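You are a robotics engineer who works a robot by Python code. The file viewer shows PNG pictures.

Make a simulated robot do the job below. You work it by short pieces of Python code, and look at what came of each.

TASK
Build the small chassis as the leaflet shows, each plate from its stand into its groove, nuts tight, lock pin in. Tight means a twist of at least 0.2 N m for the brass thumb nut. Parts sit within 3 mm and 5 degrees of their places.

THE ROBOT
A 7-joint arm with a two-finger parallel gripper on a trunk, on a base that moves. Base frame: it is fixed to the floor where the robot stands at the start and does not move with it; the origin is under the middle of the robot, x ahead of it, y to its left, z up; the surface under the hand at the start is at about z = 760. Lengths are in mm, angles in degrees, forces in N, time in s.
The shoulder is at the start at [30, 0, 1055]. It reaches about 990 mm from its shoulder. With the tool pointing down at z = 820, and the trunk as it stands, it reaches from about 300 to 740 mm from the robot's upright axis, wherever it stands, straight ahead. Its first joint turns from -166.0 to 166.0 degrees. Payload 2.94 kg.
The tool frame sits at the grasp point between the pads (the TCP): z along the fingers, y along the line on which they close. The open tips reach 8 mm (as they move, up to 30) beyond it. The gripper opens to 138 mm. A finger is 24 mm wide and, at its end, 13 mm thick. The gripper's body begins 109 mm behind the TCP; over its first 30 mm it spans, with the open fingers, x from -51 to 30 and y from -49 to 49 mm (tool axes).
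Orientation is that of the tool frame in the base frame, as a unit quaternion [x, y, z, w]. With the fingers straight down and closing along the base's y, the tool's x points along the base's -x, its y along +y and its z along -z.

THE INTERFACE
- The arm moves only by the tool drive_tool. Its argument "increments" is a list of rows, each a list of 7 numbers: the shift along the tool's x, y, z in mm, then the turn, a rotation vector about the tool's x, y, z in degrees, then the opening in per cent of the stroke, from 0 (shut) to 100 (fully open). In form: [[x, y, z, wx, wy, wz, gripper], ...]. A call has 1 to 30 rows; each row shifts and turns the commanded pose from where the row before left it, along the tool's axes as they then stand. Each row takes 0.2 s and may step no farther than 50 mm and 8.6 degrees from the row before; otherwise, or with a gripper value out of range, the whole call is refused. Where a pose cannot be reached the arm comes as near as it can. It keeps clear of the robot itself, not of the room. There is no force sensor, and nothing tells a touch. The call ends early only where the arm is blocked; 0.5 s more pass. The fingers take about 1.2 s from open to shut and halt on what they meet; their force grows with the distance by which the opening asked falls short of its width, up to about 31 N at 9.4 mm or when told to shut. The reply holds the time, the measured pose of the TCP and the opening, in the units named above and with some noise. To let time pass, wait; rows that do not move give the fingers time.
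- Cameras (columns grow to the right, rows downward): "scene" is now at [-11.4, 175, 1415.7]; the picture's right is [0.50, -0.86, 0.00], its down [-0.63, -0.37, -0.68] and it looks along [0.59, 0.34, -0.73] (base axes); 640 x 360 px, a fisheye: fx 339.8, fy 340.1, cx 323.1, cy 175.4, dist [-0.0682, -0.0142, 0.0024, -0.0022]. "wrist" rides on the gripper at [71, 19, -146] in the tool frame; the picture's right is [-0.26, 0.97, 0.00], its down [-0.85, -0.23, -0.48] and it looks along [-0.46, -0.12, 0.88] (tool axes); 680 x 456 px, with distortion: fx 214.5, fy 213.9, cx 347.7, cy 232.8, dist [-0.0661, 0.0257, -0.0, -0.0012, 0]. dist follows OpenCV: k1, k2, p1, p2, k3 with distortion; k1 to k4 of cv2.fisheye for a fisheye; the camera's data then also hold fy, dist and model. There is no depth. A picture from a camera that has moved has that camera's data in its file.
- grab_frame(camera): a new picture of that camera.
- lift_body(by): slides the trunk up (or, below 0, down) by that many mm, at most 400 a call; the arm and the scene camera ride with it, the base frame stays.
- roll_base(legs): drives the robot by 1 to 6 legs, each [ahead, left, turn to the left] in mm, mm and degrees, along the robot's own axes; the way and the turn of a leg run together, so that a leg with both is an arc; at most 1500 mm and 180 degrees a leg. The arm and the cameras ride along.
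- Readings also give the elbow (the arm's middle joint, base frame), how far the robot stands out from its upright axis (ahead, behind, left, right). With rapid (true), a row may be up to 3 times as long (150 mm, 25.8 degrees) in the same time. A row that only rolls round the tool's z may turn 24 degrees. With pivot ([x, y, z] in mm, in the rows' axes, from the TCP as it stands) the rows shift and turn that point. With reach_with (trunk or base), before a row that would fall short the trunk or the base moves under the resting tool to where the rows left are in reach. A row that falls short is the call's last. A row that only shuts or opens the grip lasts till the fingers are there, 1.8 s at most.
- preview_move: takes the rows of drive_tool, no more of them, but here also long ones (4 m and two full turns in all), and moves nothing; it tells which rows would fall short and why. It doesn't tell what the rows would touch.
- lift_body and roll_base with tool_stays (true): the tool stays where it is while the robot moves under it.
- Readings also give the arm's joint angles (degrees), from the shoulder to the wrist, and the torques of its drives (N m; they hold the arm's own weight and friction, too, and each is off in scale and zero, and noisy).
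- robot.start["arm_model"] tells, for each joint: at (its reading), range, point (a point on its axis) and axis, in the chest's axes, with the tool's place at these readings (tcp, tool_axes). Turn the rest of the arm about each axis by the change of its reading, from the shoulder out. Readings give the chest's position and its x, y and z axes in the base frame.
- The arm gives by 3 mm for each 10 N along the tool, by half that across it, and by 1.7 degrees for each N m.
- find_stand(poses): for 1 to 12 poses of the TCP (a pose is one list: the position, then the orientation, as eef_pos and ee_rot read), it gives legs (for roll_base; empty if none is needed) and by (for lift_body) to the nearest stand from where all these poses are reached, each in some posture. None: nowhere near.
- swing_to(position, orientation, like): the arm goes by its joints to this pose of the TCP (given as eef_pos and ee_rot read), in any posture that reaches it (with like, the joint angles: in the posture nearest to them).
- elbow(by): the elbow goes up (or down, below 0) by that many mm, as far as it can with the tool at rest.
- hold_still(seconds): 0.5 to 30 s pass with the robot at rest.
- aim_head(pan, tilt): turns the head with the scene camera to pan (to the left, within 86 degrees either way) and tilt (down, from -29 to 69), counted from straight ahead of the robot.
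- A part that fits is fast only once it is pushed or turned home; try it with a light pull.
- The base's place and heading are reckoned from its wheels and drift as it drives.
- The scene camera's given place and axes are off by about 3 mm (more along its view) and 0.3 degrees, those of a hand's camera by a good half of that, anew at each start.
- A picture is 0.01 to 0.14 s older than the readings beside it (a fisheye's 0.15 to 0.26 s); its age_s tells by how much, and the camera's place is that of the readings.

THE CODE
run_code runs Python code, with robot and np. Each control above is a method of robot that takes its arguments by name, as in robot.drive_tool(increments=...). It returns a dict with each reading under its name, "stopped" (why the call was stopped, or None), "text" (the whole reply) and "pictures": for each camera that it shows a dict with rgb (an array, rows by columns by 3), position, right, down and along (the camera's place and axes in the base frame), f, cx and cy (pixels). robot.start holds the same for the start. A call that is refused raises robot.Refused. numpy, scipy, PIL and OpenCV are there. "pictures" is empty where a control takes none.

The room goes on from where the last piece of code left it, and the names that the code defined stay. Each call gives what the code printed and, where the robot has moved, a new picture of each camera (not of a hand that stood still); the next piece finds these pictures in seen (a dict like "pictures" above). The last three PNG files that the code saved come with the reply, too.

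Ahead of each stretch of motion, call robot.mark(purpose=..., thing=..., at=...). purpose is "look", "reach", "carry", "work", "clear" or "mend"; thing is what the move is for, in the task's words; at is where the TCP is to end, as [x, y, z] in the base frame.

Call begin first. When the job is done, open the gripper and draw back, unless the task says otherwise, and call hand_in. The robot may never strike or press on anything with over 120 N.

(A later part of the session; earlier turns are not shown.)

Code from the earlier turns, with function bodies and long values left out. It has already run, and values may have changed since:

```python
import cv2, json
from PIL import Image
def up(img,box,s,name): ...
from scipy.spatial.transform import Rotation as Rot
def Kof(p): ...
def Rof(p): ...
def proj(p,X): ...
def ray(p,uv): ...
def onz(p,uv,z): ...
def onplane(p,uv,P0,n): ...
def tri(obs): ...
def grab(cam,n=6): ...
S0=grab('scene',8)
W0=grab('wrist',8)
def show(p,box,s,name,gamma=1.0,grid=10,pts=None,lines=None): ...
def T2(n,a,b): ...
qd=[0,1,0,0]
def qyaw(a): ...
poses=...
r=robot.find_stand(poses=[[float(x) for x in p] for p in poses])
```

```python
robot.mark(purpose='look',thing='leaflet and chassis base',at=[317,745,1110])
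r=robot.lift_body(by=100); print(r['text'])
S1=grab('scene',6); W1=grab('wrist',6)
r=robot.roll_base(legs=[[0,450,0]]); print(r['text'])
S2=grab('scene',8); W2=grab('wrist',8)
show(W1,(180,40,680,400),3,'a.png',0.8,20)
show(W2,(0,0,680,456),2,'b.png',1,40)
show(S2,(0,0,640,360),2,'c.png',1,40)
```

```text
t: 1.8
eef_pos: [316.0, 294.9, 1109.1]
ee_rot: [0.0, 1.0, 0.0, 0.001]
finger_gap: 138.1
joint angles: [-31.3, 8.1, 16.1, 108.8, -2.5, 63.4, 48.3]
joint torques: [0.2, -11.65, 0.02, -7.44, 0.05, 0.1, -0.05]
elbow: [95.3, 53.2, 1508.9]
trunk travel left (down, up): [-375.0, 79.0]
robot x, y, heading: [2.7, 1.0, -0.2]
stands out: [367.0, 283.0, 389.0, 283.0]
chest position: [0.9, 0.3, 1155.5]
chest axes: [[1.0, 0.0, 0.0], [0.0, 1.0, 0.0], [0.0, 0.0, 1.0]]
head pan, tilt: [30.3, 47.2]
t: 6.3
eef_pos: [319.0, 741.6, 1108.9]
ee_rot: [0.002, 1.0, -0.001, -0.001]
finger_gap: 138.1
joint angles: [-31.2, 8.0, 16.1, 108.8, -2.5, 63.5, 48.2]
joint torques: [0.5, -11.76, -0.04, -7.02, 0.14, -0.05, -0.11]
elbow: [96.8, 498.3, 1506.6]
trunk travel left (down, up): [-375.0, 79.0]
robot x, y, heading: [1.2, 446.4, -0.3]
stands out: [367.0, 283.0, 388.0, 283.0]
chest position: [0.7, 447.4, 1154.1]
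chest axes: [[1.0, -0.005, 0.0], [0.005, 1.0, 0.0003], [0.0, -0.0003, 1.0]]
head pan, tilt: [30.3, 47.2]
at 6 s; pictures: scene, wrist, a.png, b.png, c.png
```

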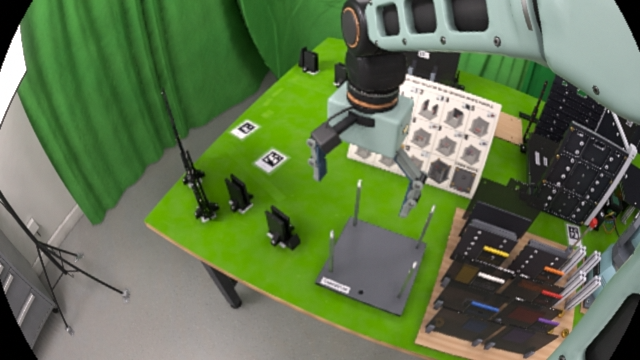

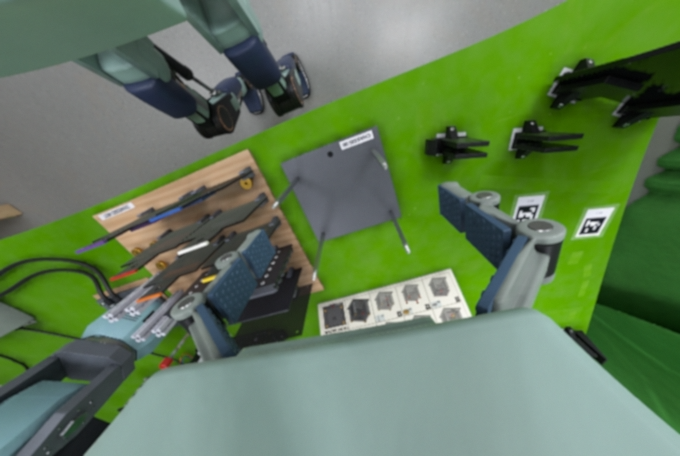

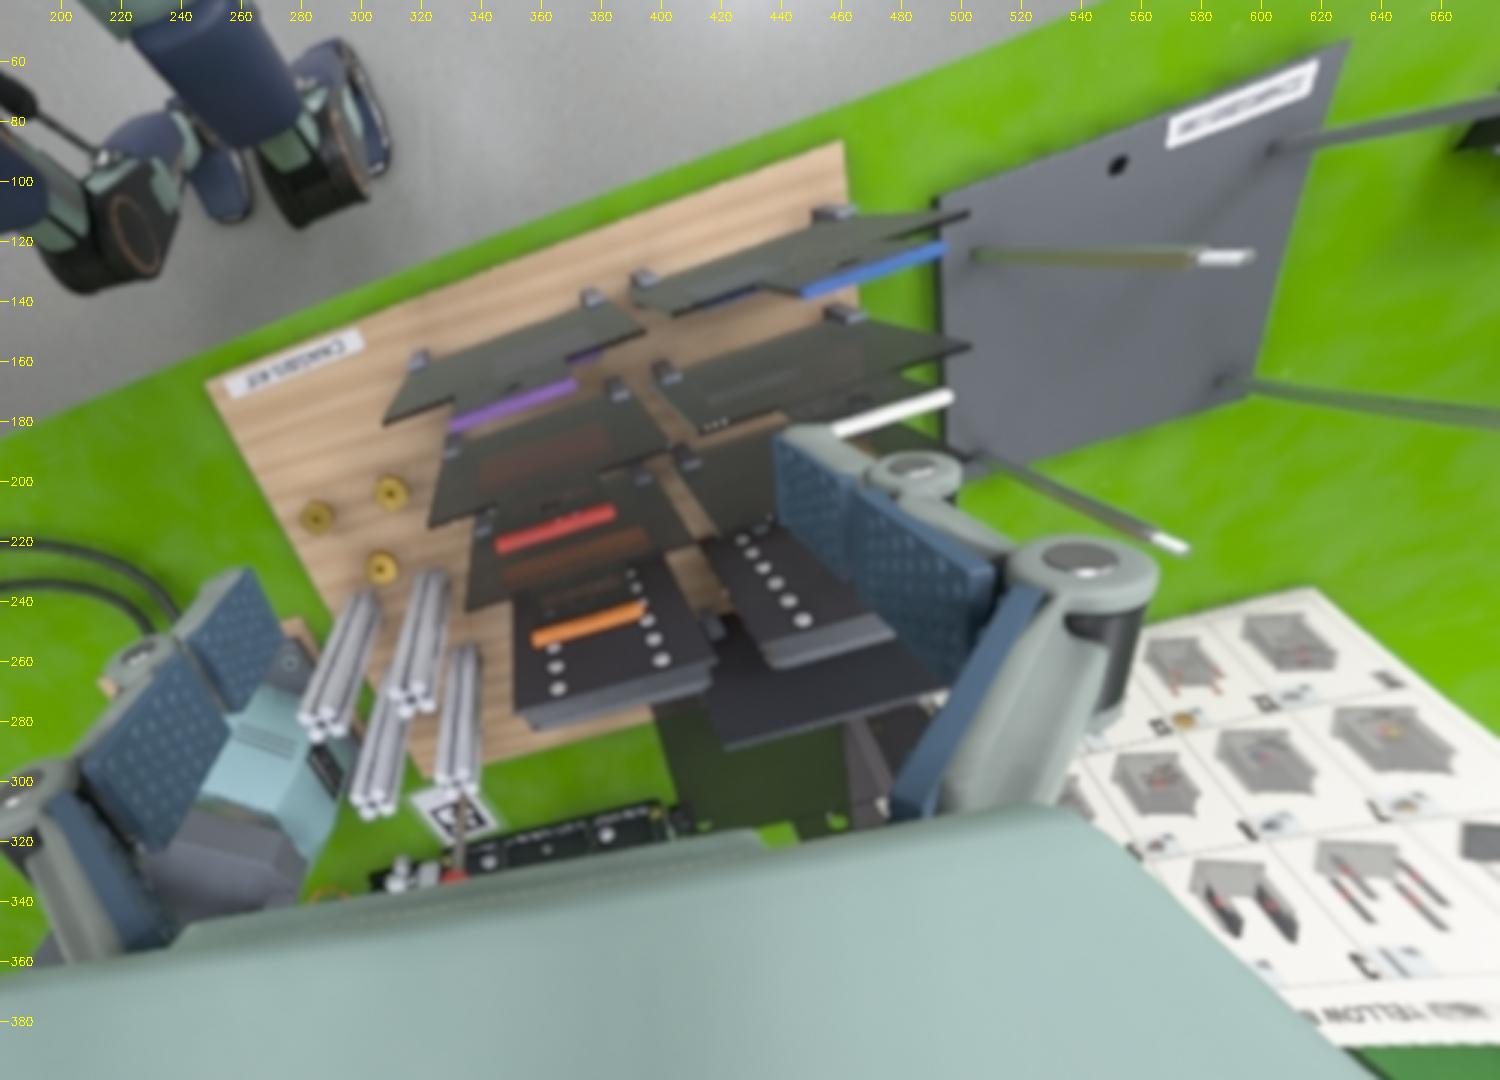

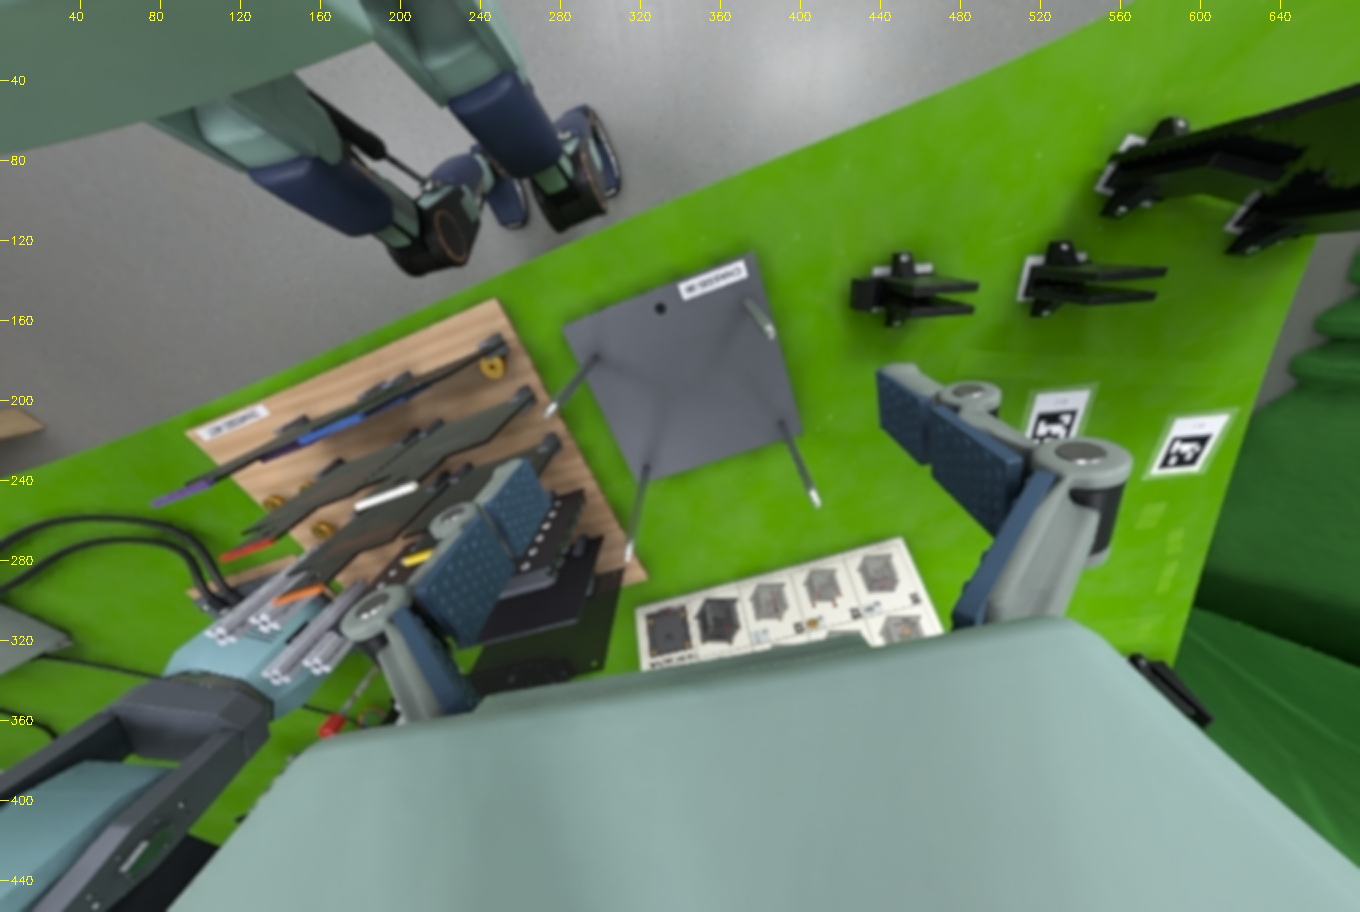

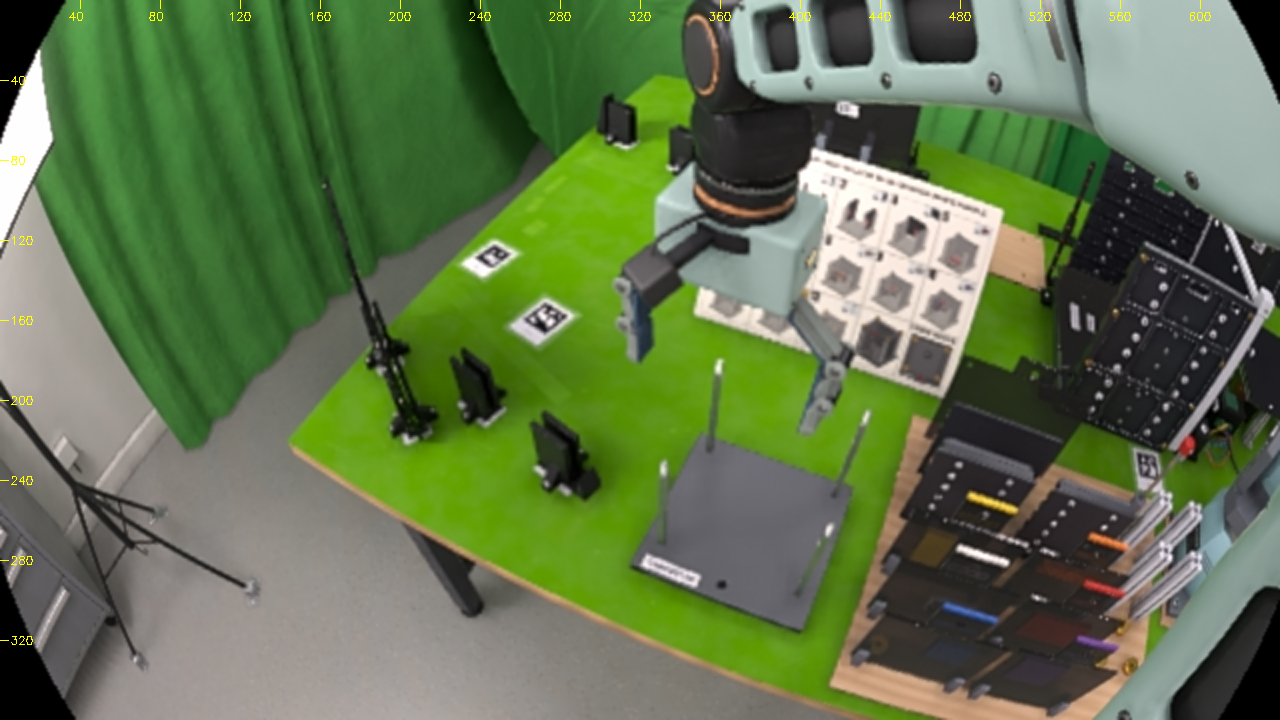

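```python
LBL=tri([(S2,(348,157)),(W2,(451,269)),(S0,(236.5,93.5)),(W1,(617,235.5))]);print(LBL)
LBR=tri([(S2,(473.5,198)),(W2,(317,303))]);print(LBR)
LTL=tri([(S2,(406.5,75)),(S0,(253,13))]);print(LTL)
show(S2,(340,60,520,210),7,'a.png',1,10)
show(S2,(410,170,620,360),6,'b.png',0.6,10)
show(W2,(60,130,340,390),5,'c.png',0.6,10)
```

```text
(array([690.77, 940.07, 774.95]), [array([-1.1,  0.1]), array([-0.9,  0.3]), array([ 0.2, -0.5]), array([-0.4, -0.1])])
(array([730.56, 523.21, 767.67]), [array([-1. ,  2.1]), array([0.2, 2.2])])
(array([ 672.45,  794.96, 1118.08]), [array([-1.9,  4.1]), array([ 1.5, -3.5])])
at 6 s; pictures: a.png, b.png, c.png
```

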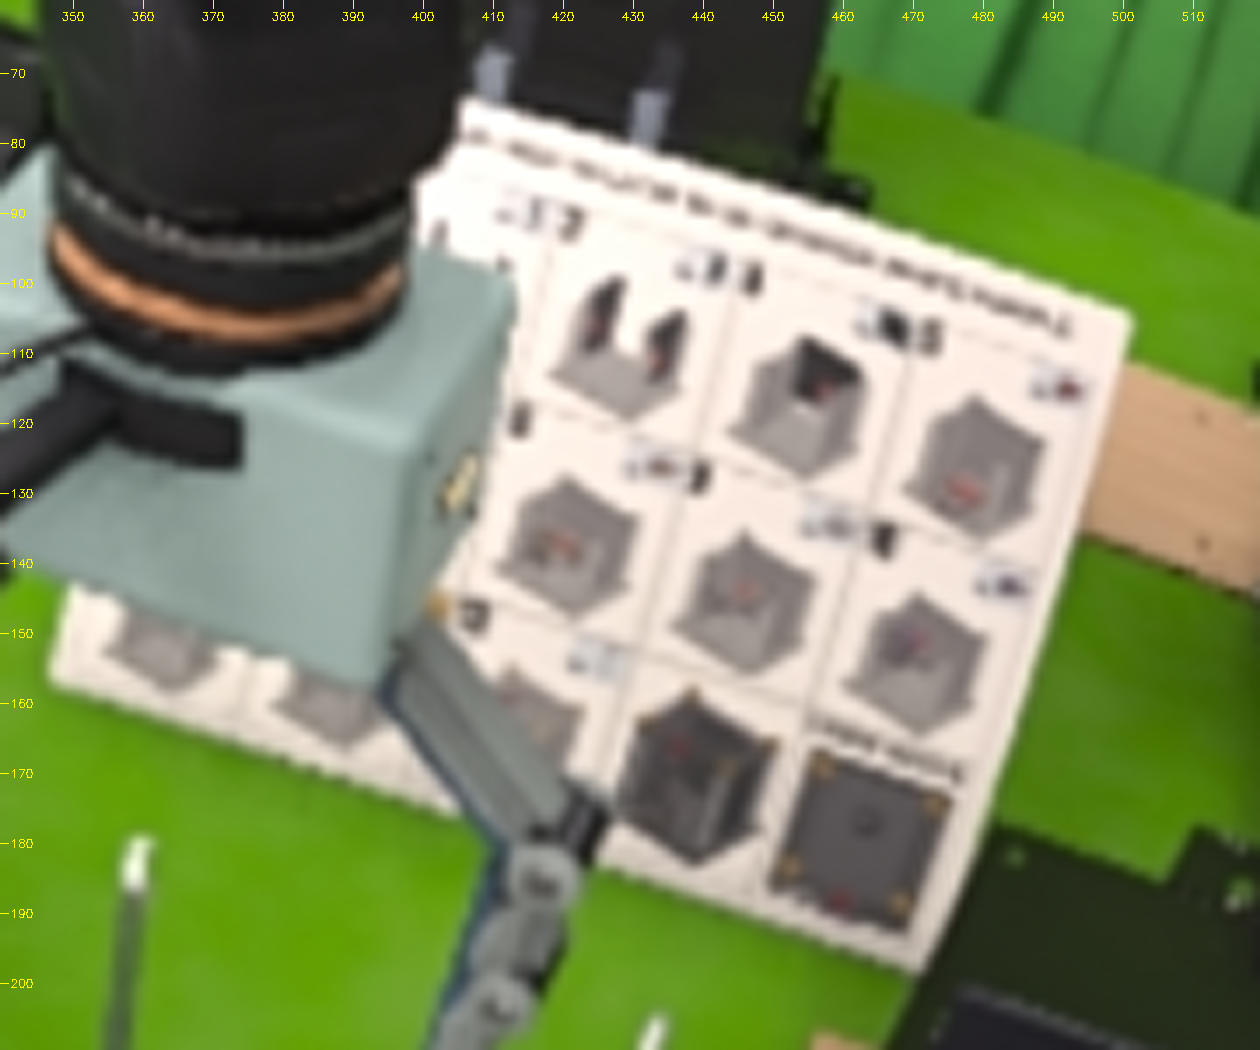

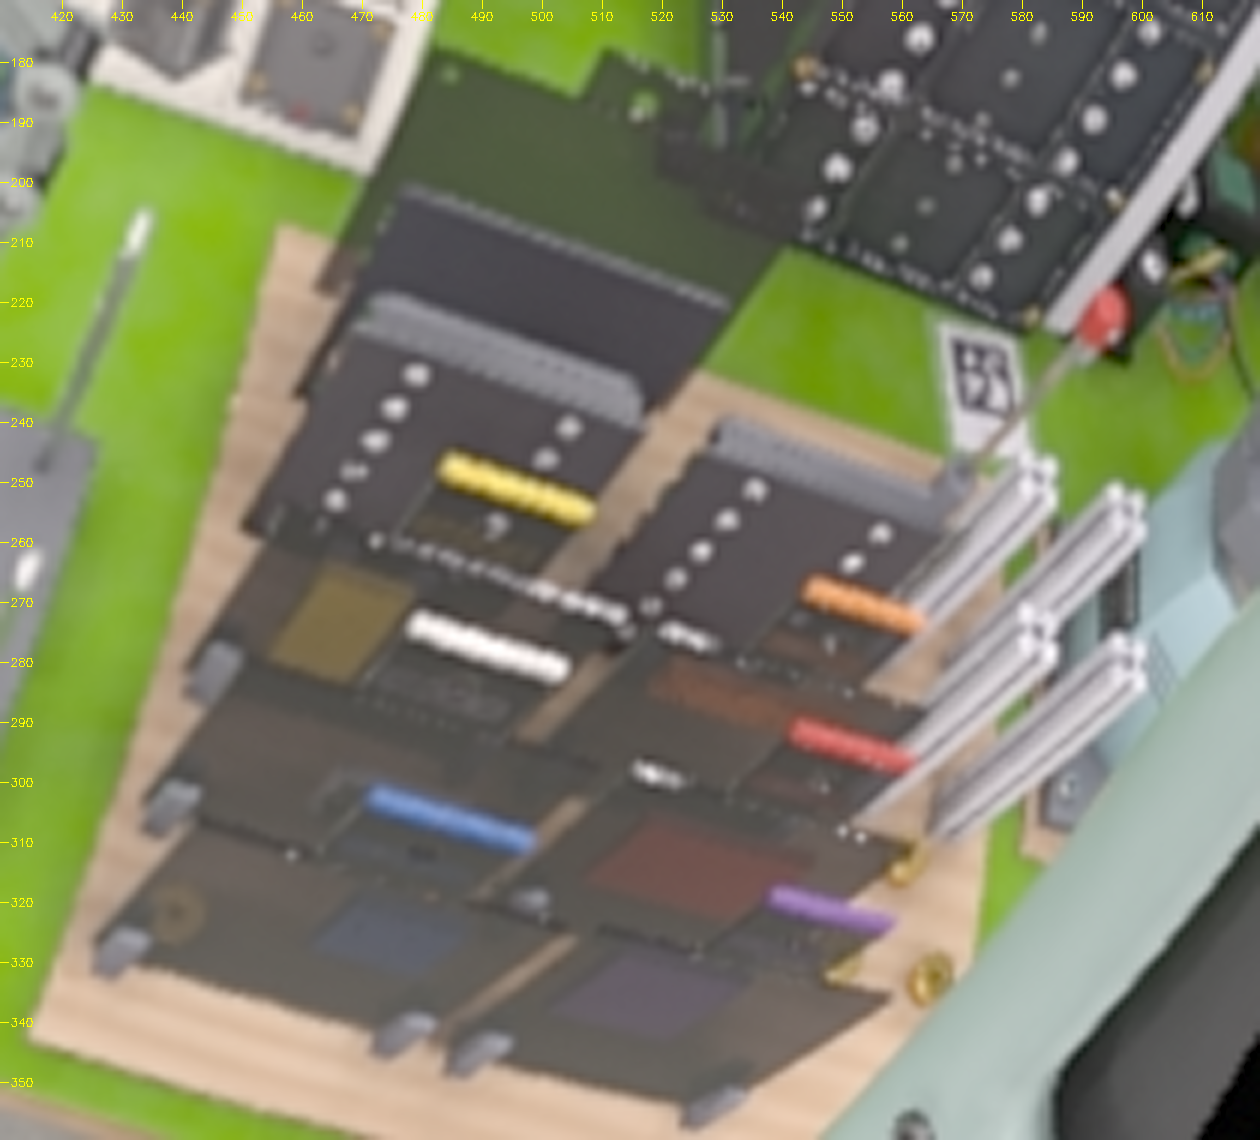

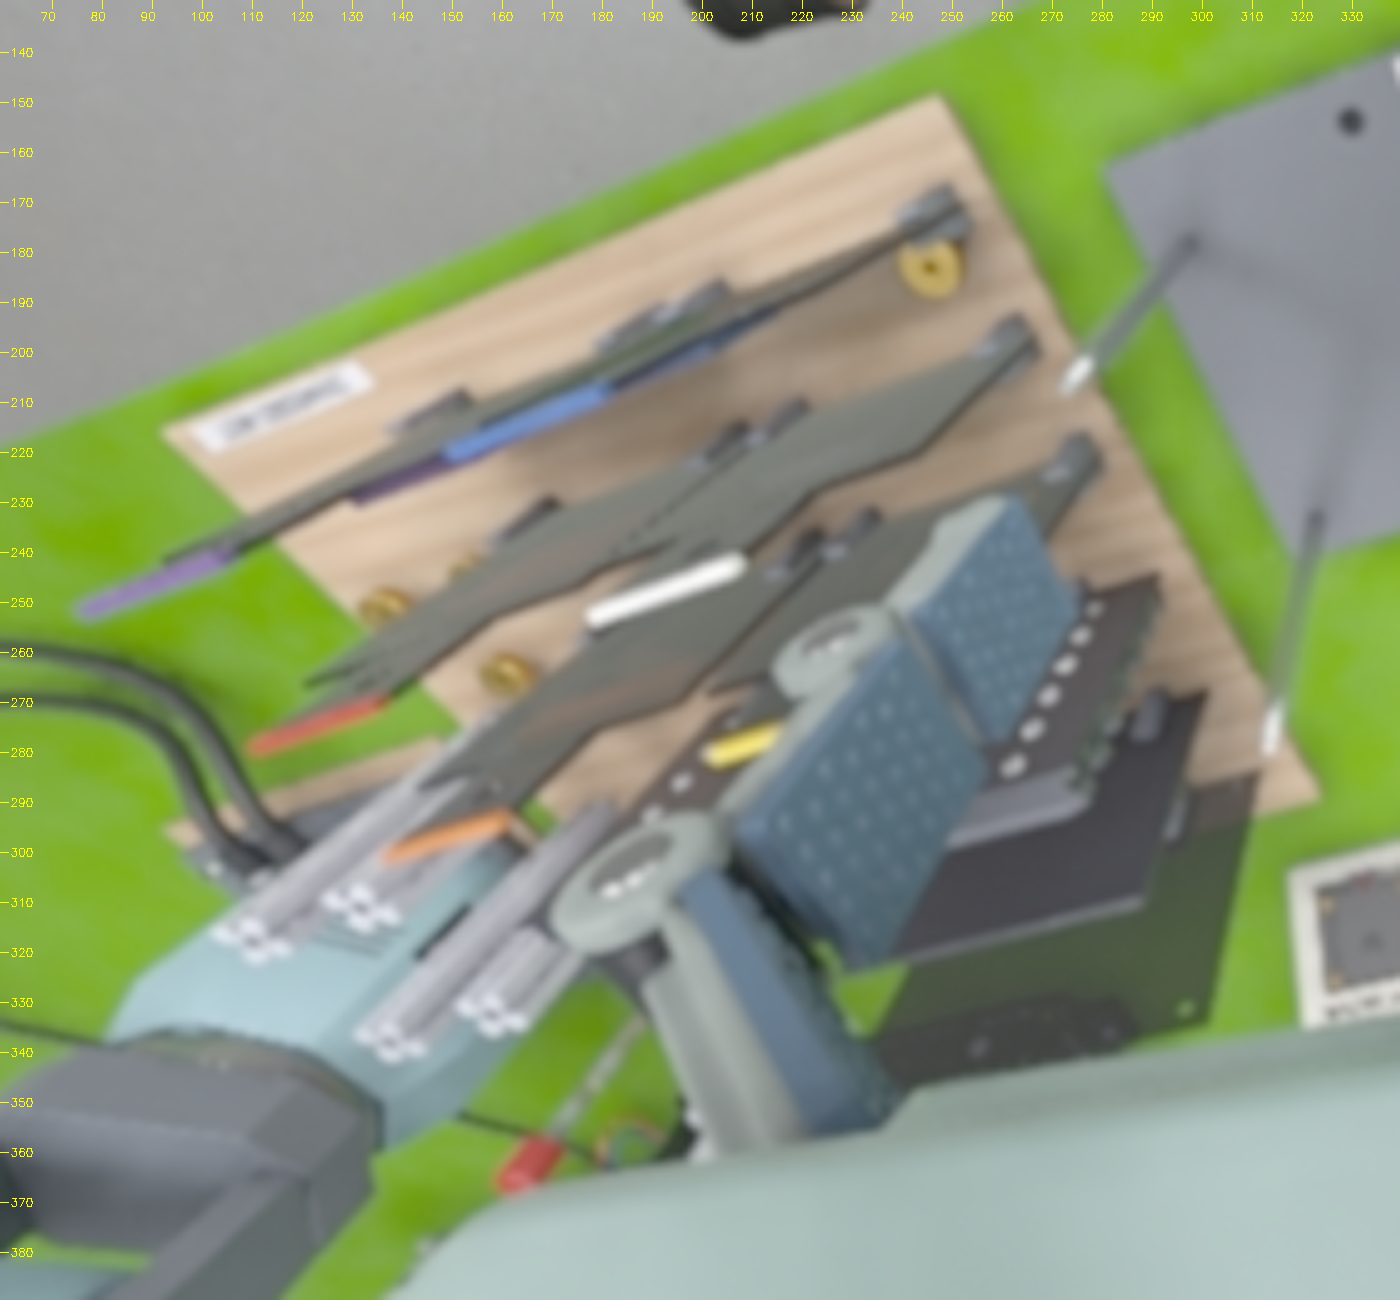

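```python
bl=LBL[0].copy(); br=LBR[0].copy(); bl[2]=br[2]=770
e=(br-bl)/np.linalg.norm(br-bl)
tl=onplane(S0,(253,13),bl,e); tr=onplane(S2,(501,105),br,e); print(tl,tr,np.linalg.norm(br-bl))
from scipy.spatial.transform import Slerp
ST={}
def rd(r):
    ST['r']=r; ST['p']=np.array(r['eef_pos'],float); ST['R']=Rot.from_quat(r['ee_rot']); ST['gap']=r['finger_gap']; return r
rd(r)
CMD={'p':ST['p'].copy(),'R':ST['R'],'g':100.0}
def gp(mm): return float(np.clip(mm/138.1*100,0,100))
def mkrows(poses,p0=None,R0=None):
    p=CMD['p'].copy() if p0 is None else p0; R=CMD['R'] if R0 is None else R0; rows=[]
    for (q,Q,g) in poses:
        rows.append([float(x) for x in list(R.inv().apply(q-p))+list((R.inv()*Q).as_rotvec(degrees=True))+[g]]); p=q; R=Q
    return rows
def plan(wps,v=45,w=8.0,blend=40,p0=None,R0=None,g0=None,ease=True):
    # wps: list of (p,R or None,g% or None[,v]) -> smooth list of poses
    P=[CMD['p'].copy() if p0 is None else np.array(p0,float)]; Q=[CMD['R'] if R0 is None else R0]; G=[CMD['g'] if g0 is None else g0]; V=[]
    for wp in wps:
        P.append(P[-1] if wp[0] is None else np.array(wp[0],float)); Q.append(Q[-1] if len(wp)<2 or wp[1] is None else wp[1]); G.append(G[-1] if len(wp)<3 or wp[2] is None else wp[2]); V.append(wp[3] if len(wp)>3 else v)
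    n=len(V); T=[max(np.linalg.norm(P[i+1]-P[i])/V[i],np.degrees((Q[i].inv()*Q[i+1]).magnitude())/w,1e-3) for i in range(n)]
    t=np.r_[0,np.cumsum(T)]; sl=Slerp(t,Rot.concatenate(Q)); P=np.array(P)
    def pos(s):
        x=np.array([np.interp(s,t,P[:,k]) for k in range(3)])
        for i in range(1,n):
            va=(P[i]-P[i-1])/T[i-1]; vb=(P[i+1]-P[i])/T[i]
            b=blend[i-1] if np.ndim(blend) else blend
            h=min(b/max(np.linalg.norm(va),np.linalg.norm(vb),1e-6),T[i-1]/2,T[i]/2)
            if h>1e-6 and abs(s-t[i])<h:
                u=s-(t[i]-h); x=P[i]-va*h+va*u+(vb-va)*u*u/(4*h)
        return x
    tot=t[-1]
    if ease and tot>1.5:
        N=int(np.ceil(tot+1.0)); ws=np.ones(N); ws[0]=0.5; ws[-1]=0.5
    else:
        N=max(1,int(np.ceil(tot-1e-6))); ws=np.ones(N)
    ss=np.cumsum(ws)/ws.sum()*tot; ss[-1]=tot
    return [(pos(s),sl(min(s,tot)),float(np.interp(s,t,G))) for s in ss]
LOG=[]
def drive(poses,quiet=False,**kw):
    for i in range(0,len(poses),30):
        ch=poses[i:i+30]
        r=robot.drive_tool(increments=mkrows(ch),**kw); rd(r)
        CMD['p'],CMD['R'],CMD['g']=ch[-1][0].copy(),ch[-1][1],ch[-1][2]
        LOG.append((CMD['p'].copy(),CMD['R'],CMD['g'],{k:v for k,v in r.items() if k!='pictures'}))
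        if r['stopped']:
            print('STOPPED',r['stopped']); print(r['text']); CMD['p'],CMD['R']=ST['p'].copy(),ST['R']; raise RuntimeError('stopped')
    if not quiet: stat()
    return r
def stat():
    r=ST['r']; print('t',r['t'],'p',ST['p'],'dp',ST['p']-CMD['p'],'dR',(ST['R']*CMD['R'].inv()).as_rotvec(degrees=True),'gap',ST['gap'],'q',r['joint angles'],'tq',r['joint torques'],'chest',r['chest position'])
def prev(poses):
    for i in range(0,1):
        ps=poses if len(poses)<=30 else [poses[int(round(k))] for k in np.linspace(0,len(poses)-1,30)]
        r=robot.preview_move(increments=mkrows(ps)); print(len(poses),r['text'])
CAMp=np.array([71,19,-146.]); 
Rt0=Rot.from_quat(robot.start['ee_rot'])
CAMR=Rof(robot.start['pictures']['wrist'])@Rt0.as_matrix()
CAMp=Rt0.inv().apply(robot.start['pictures']['wrist']['position']-np.array(robot.start['eef_pos'])); print(CAMp,CAMR)
def vcam(p,R):
    q={k:W0[k] for k in ['f','fy','cx','cy','dist','model']}; M=CAMR@R.as_matrix().T
    q.update(position=np.array(p)+R.apply(CAMp),right=M[0],down=M[1],along=M[2]); return q
def Rd(yaw=0,pitch=0):
    return Rot.from_euler('z',yaw,degrees=True)*Rot.from_euler('y',-pitch,degrees=True)*Rot.from_quat([0,1,0,0])
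cen=(bl+br+tl+tr)/4; nrm=np.cross(e,tl-bl); nrm/=np.linalg.norm(nrm); print(cen,nrm)
for yaw,pitch,d in [(15,50,230),(15,55,240),(18,60,230)]:
    R=Rd(yaw,pitch)
    for off in [0,30,60]:
        cp=cen+nrm*d+off*(tl-bl)/np.linalg.norm(tl-bl)
        p=cp-R.apply(CAMp); print(yaw,pitch,d,off,p,proj(vcam(p,R),[bl,br,tl,tr]).round().tolist(),'clear',(p-cen)@nrm)
```

```text
[ 838.92  954.21 1031.  ] [ 893.53  538.76 1022.08] 418.7556384786378
[  71.71   17.7  -145.74] [[-0.26  0.96  0.  ]
 [-0.85 -0.23 -0.47]
 [-0.46 -0.13  0.88]]
[788.45 739.06 898.27] [-0.86 -0.08  0.5 ]
15 50 230 0 [746.5  743.8  973.45] [[537.0, -63.0], [-10.0, 2.0], [511.0, 261.0], [192.0, 320.0]] clear 73.12516894469033
15 50 230 30 [761.29 745.22 999.51] [[552.0, -137.0], [-84.0, -86.0], [512.0, 239.0], [183.0, 301.0]] clear 73.12516894469027
15 50 230 60 [ 776.08  746.63 1025.57] [[580.0, -248.0], [-209.0, -229.0], [514.0, 216.0], [172.0, 280.0]] clear 73.12516894469029
15 55 240 0 [740.53 743.7  992.3 ] [[546.0, -119.0], [-81.0, -59.0], [498.0, 238.0], [195.0, 298.0]] clear 87.62917162137803
15 55 240 30 [ 755.32  745.11 1018.36] [[578.0, -234.0], [-225.0, -208.0], [500.0, 218.0], [185.0, 280.0]] clear 87.62917162137798
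15 55 240 60 [ 770.12  746.52 1044.42] [[638.0, -437.0], [-509.0, -499.0], [502.0, 195.0], [174.0, 260.0]] clear 87.62917162137794
18 60 230 0 [ 749.16  753.32 1001.43] [[575.0, -217.0], [-792.0, -535.0], [483.0, 225.0], [172.0, 291.0]] clear 83.89573904628833
18 60 230 30 [ 763.95  754.74 1027.49] [[650.0, -447.0], [-1987.0, -1538.0], [485.0, 205.0], [159.0, 273.0]] clear 83.89573904628827
18 60 230 60 [ 778.75  756.15 1053.55] [[818.0, -961.0], [-5446.0, -4635.0], [489.0, 182.0], [144.0, 252.0]] clear 83.89573904628828
at 6 s; pictures: none, as the robot has not moved
```

```python
upv=(tl-bl)/np.linalg.norm(tl-bl)
for yaw,pitch,d in [(20,25,240),(20,30,240),(20,30,260),(20,35,250),(25,30,250)]:
    R=Rd(yaw,pitch)
    for off in [50,80,110]:
        cp=cen+nrm*d+off*upv
        p=cp-R.apply(CAMp); print(yaw,pitch,d,off,p,proj(vcam(p,R),[bl,br,tl,tr]).round().tolist(),'clear',round((p-cen)@nrm))
```

```text
20 25 240 50 [730.56 748.26 958.8 ] [[478.0, 97.0], [143.0, 108.0], [524.0, 333.0], [146.0, 373.0]] clear 79
20 25 240 80 [745.35 749.68 984.86] [[474.0, 78.0], [144.0, 85.0], [519.0, 306.0], [147.0, 343.0]] clear 79
20 25 240 110 [ 760.15  751.09 1010.93] [[470.0, 59.0], [145.0, 63.0], [514.0, 280.0], [148.0, 315.0]] clear 79
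20 30 240 50 [738.44 751.13 970.22] [[478.0, 72.0], [120.0, 82.0], [512.0, 309.0], [150.0, 353.0]] clear 78
20 30 240 80 [753.24 752.55 996.28] [[475.0, 50.0], [117.0, 54.0], [509.0, 285.0], [149.0, 326.0]] clear 78
20 30 240 110 [ 768.03  753.96 1022.35] [[472.0, 28.0], [113.0, 26.0], [506.0, 260.0], [147.0, 299.0]] clear 78
20 30 260 50 [721.15 749.48 980.13] [[468.0, 84.0], [138.0, 95.0], [499.0, 305.0], [165.0, 345.0]] clear 98
20 30 260 80 [ 735.94  750.89 1006.19] [[465.0, 63.0], [136.0, 71.0], [497.0, 282.0], [163.0, 320.0]] clear 98
20 30 260 110 [ 750.74  752.31 1032.25] [[462.0, 43.0], [133.0, 46.0], [494.0, 259.0], [161.0, 295.0]] clear 98
20 35 250 50 [736.71 752.83 987.28] [[474.0, 50.0], [99.0, 58.0], [497.0, 286.0], [160.0, 331.0]] clear 88
20 35 250 80 [ 751.51  754.24 1013.35] [[472.0, 26.0], [91.0, 25.0], [495.0, 263.0], [156.0, 306.0]] clear 88
20 35 250 110 [ 766.3   755.65 1039.41] [[470.0, 0.0], [79.0, -12.0], [493.0, 240.0], [152.0, 281.0]] clear 88
25 30 250 50 [726.72 761.78 975.18] [[460.0, 93.0], [102.0, 68.0], [481.0, 313.0], [120.0, 351.0]] clear 90
25 30 250 80 [ 741.51  763.19 1001.24] [[457.0, 73.0], [99.0, 39.0], [479.0, 290.0], [121.0, 322.0]] clear 90
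25 30 250 110 [ 756.3  764.6 1027.3] [[455.0, 53.0], [96.0, 9.0], [477.0, 267.0], [121.0, 294.0]] clear 90
at 6 s; pictures: none, as the robot has not moved
```

```python
R=Rd(20,29); cp=cen+nrm*245+120*upv; p=cp-R.apply(CAMp); print(p,proj(vcam(p,R),[bl,br,tl,tr]).round().tolist())
ps=plan([(p,R,100)]); prev(ps)
```

```text
[ 767.14  753.47 1031.17] [[468.0, 32.0], [125.0, 31.0], [503.0, 255.0], [151.0, 292.0]]
12 every row is in reach
at 6 s; pictures: scene, wrist
```

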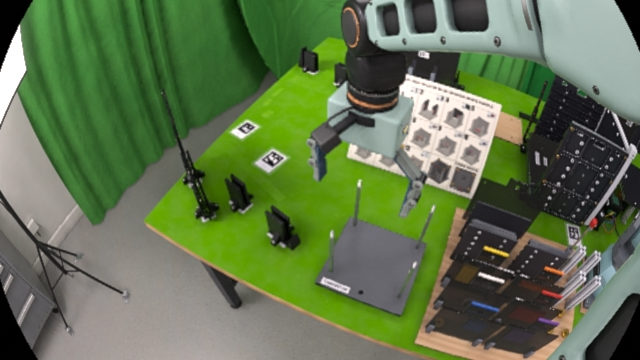

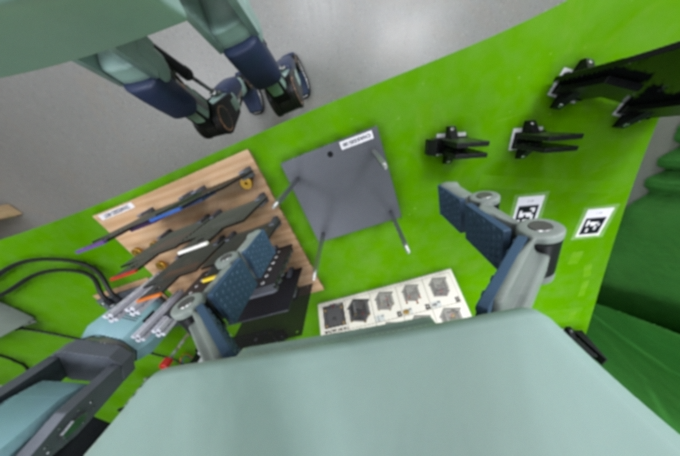

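```python
robot.mark(purpose='look',thing='leaflet',at=[767,753,1031])
def look(n=8):
    w=grab('wrist',n); w['tp']=ST['p'].copy(); w['tR']=ST['R']; w['gap']=ST['gap']; w['cmd']=(CMD['p'].copy(),CMD['R']); return w
W2['tp']=np.array([319.0, 741.6, 1108.9]); W2['tR']=Rot.from_quat([0.002, 1.0, -0.001, -0.001])
drive(ps[:5]); W3=look()
drive(ps[5:]); W4=look(12); S4=grab('scene',8)
def rectify(p,O,ex,ey,w,h,s,name=None,gamma=1):
    U,V=np.meshgrid(np.arange(int(w*s))/s,np.arange(int(h*s))/s)
    X=np.asarray(O)+U[...,None]*np.asarray(ex)+V[...,None]*np.asarray(ey)
    uv=proj(p,X).astype(np.float32)
    im=cv2.remap(p['f32'] if 'f32' in p else p['rgb'].astype(np.float32),uv[...,0],uv[...,1],cv2.INTER_CUBIC)
    im=(255*(np.clip(im,0,255)/255)**gamma).astype(np.uint8)
    if name: Image.fromarray(im).save(name)
    return im
_=rectify(W4,tl-e*15+upv*15,e,-upv,450,330,3.4,'a.png',1.3)
show(W3,(0,0,680,456),2,'b.png',1,40)
```

```text
t 7.7 p [ 503.2  746.8 1076.4] dp [ 0.87  0.34 -0.7 ] dR [-0.17  0.3  -0.19] gap 138.1 q [-25.8, 24.7, 11.7, 92.3, -11.6, 53.3, 34.1] tq [-0.14, -16.45, 0.1, -7.44, -0.24, -0.31, -0.03] chest [0.4, 447.8, 1154.1]
t 9.5 p [ 766.3  753.8 1029.7] dp [-0.84  0.33 -1.47] dR [ 0.23 -0.13 -0.08] gap 138.1 q [-18.2, 56.6, 12.5, 49.1, -15.8, 46.4, 10.2] tq [-0.06, -24.96, 0.89, -8.33, -0.21, -0.73, 0.0] chest [0.5, 447.6, 1154.1]
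at 9 s; pictures: scene, wrist, a.png, b.png
```

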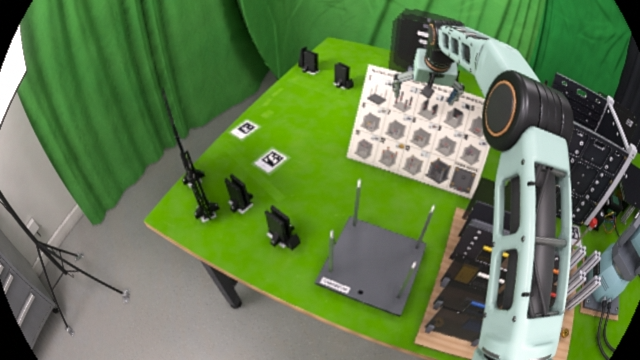

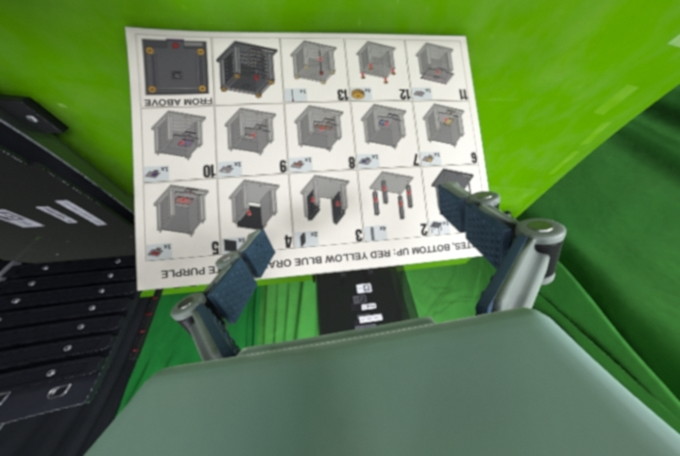

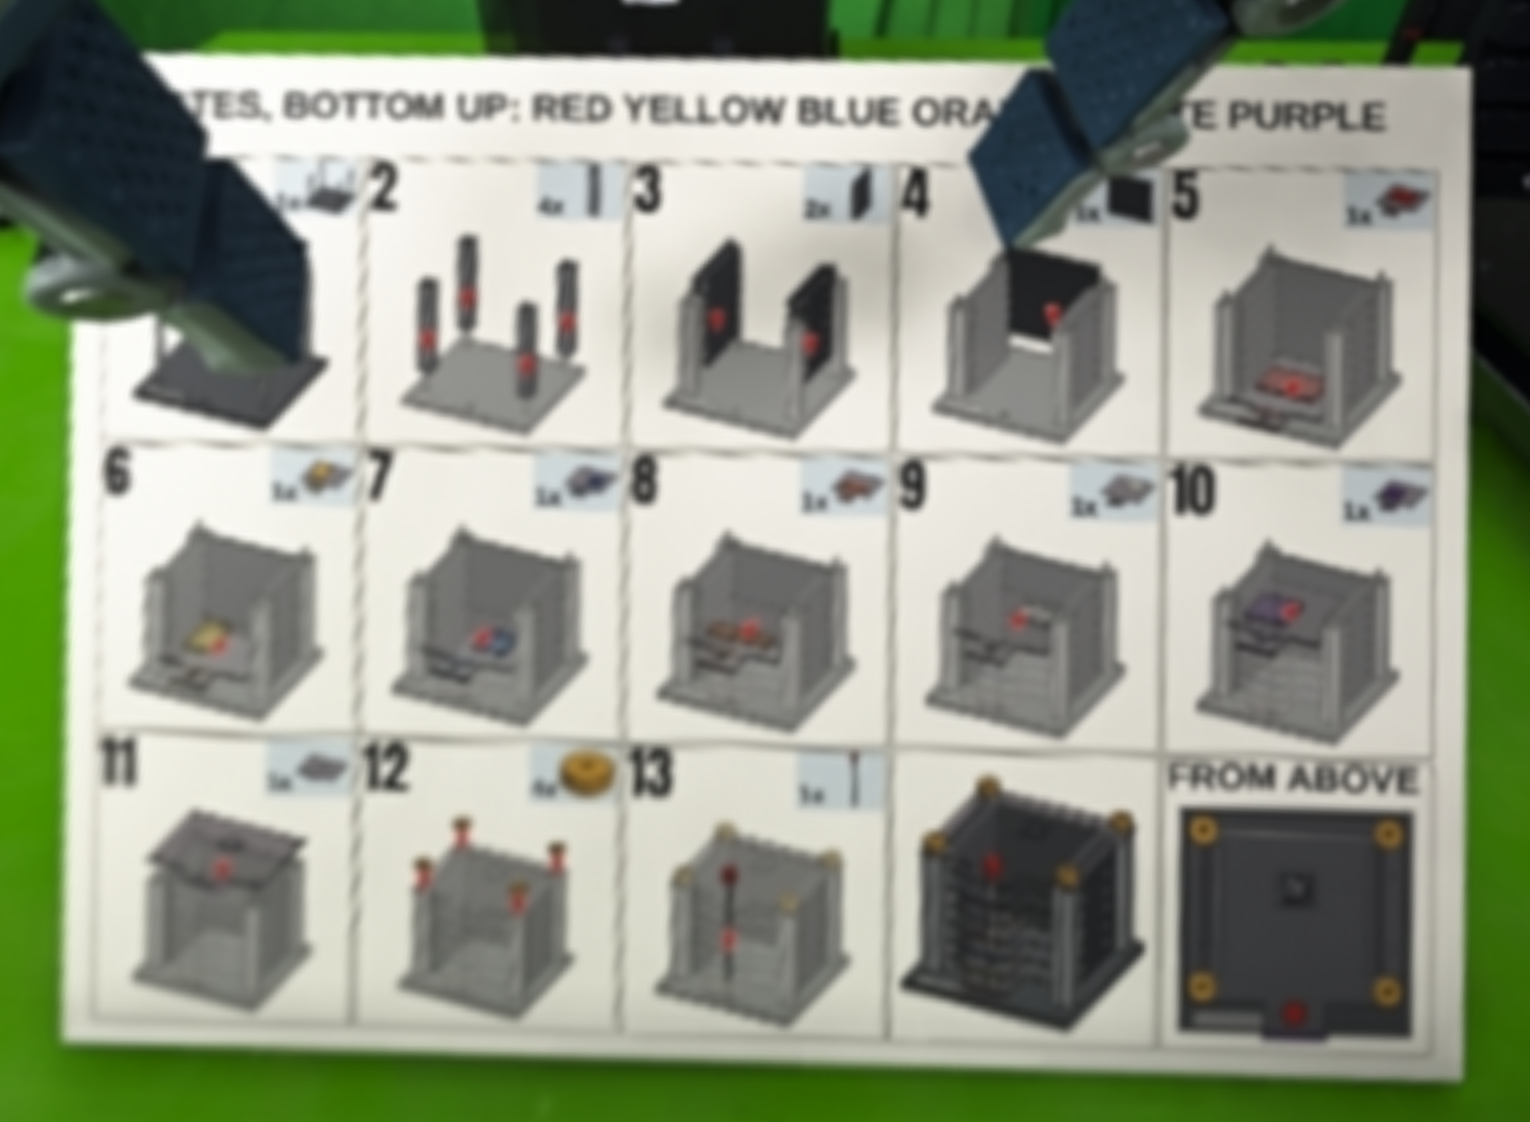

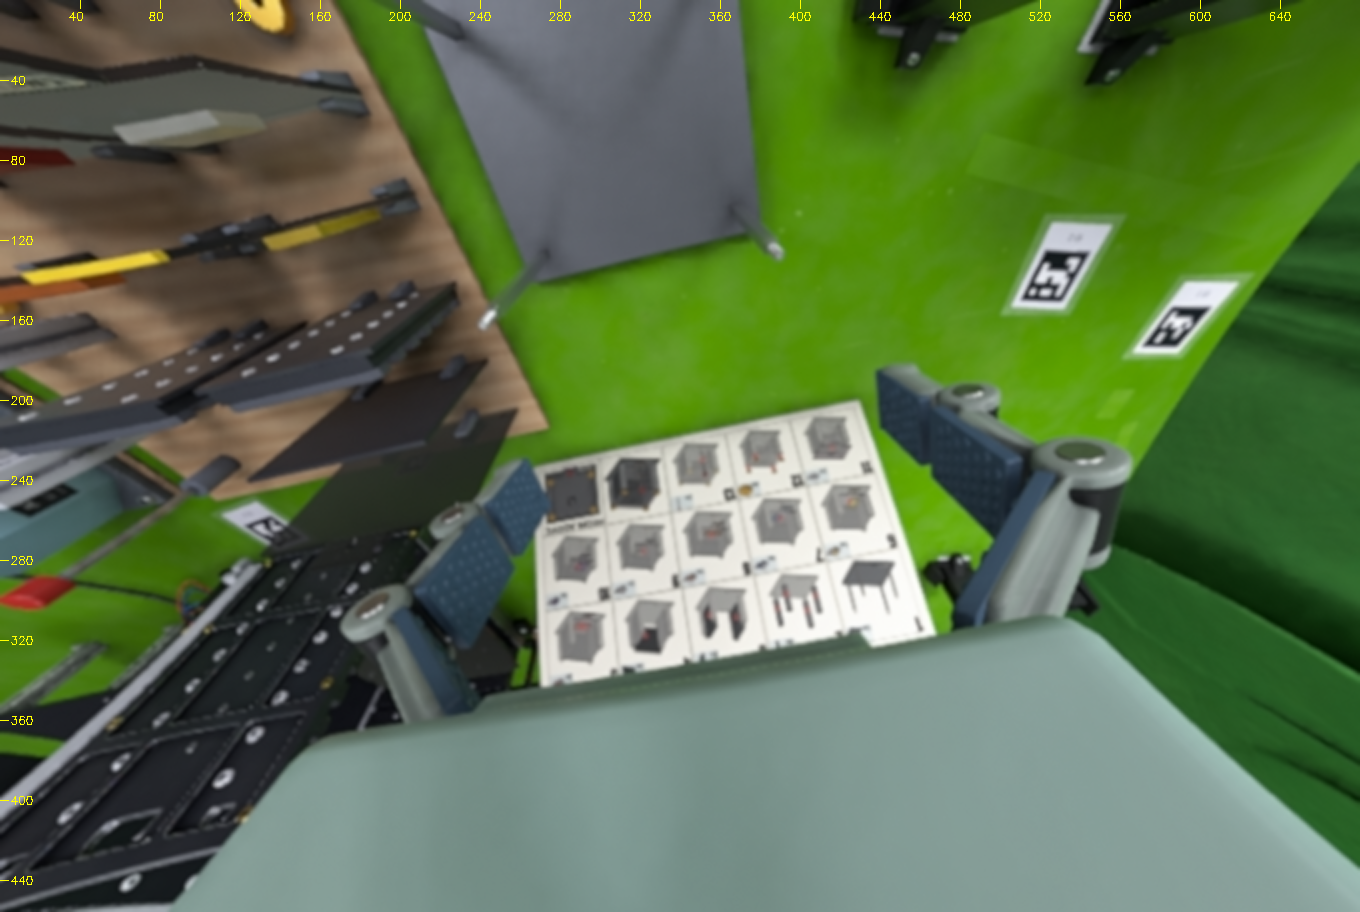

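```python
from scipy.ndimage import gaussian_filter
def sharp(p,sig=0.9,it=12):
    img=(p['f32']/255.)**2.2+1e-3; est=img.copy()
    for i in range(it):
        b=gaussian_filter(est,(sig,sig,0)); est*=gaussian_filter(img/b,(sig,sig,0))
    q=dict(p); q['f32']=(255*np.clip(est-1e-3,0,1)**(1/2.2)).astype(np.float32); return q
W4=dict(W4); w=grab('wrist',30); W4['f32']=w['f32']
W4s=sharp(W4,0.95,25)
O=tl-e*15+upv*15
_=rectify(W4s,O+e*175-upv*40,e,-upv,260,100,6,'a.png',0.8)
_=rectify(W4s,O+e*255-upv*210,e,-upv,180,110,8.5,'b.png',0.55)
_=rectify(W4s,O+e*20-upv*125,e,-upv,245,185,6,'c.png',0.9)
```

```text
at 9 s; pictures: a.png, b.png, c.png
```

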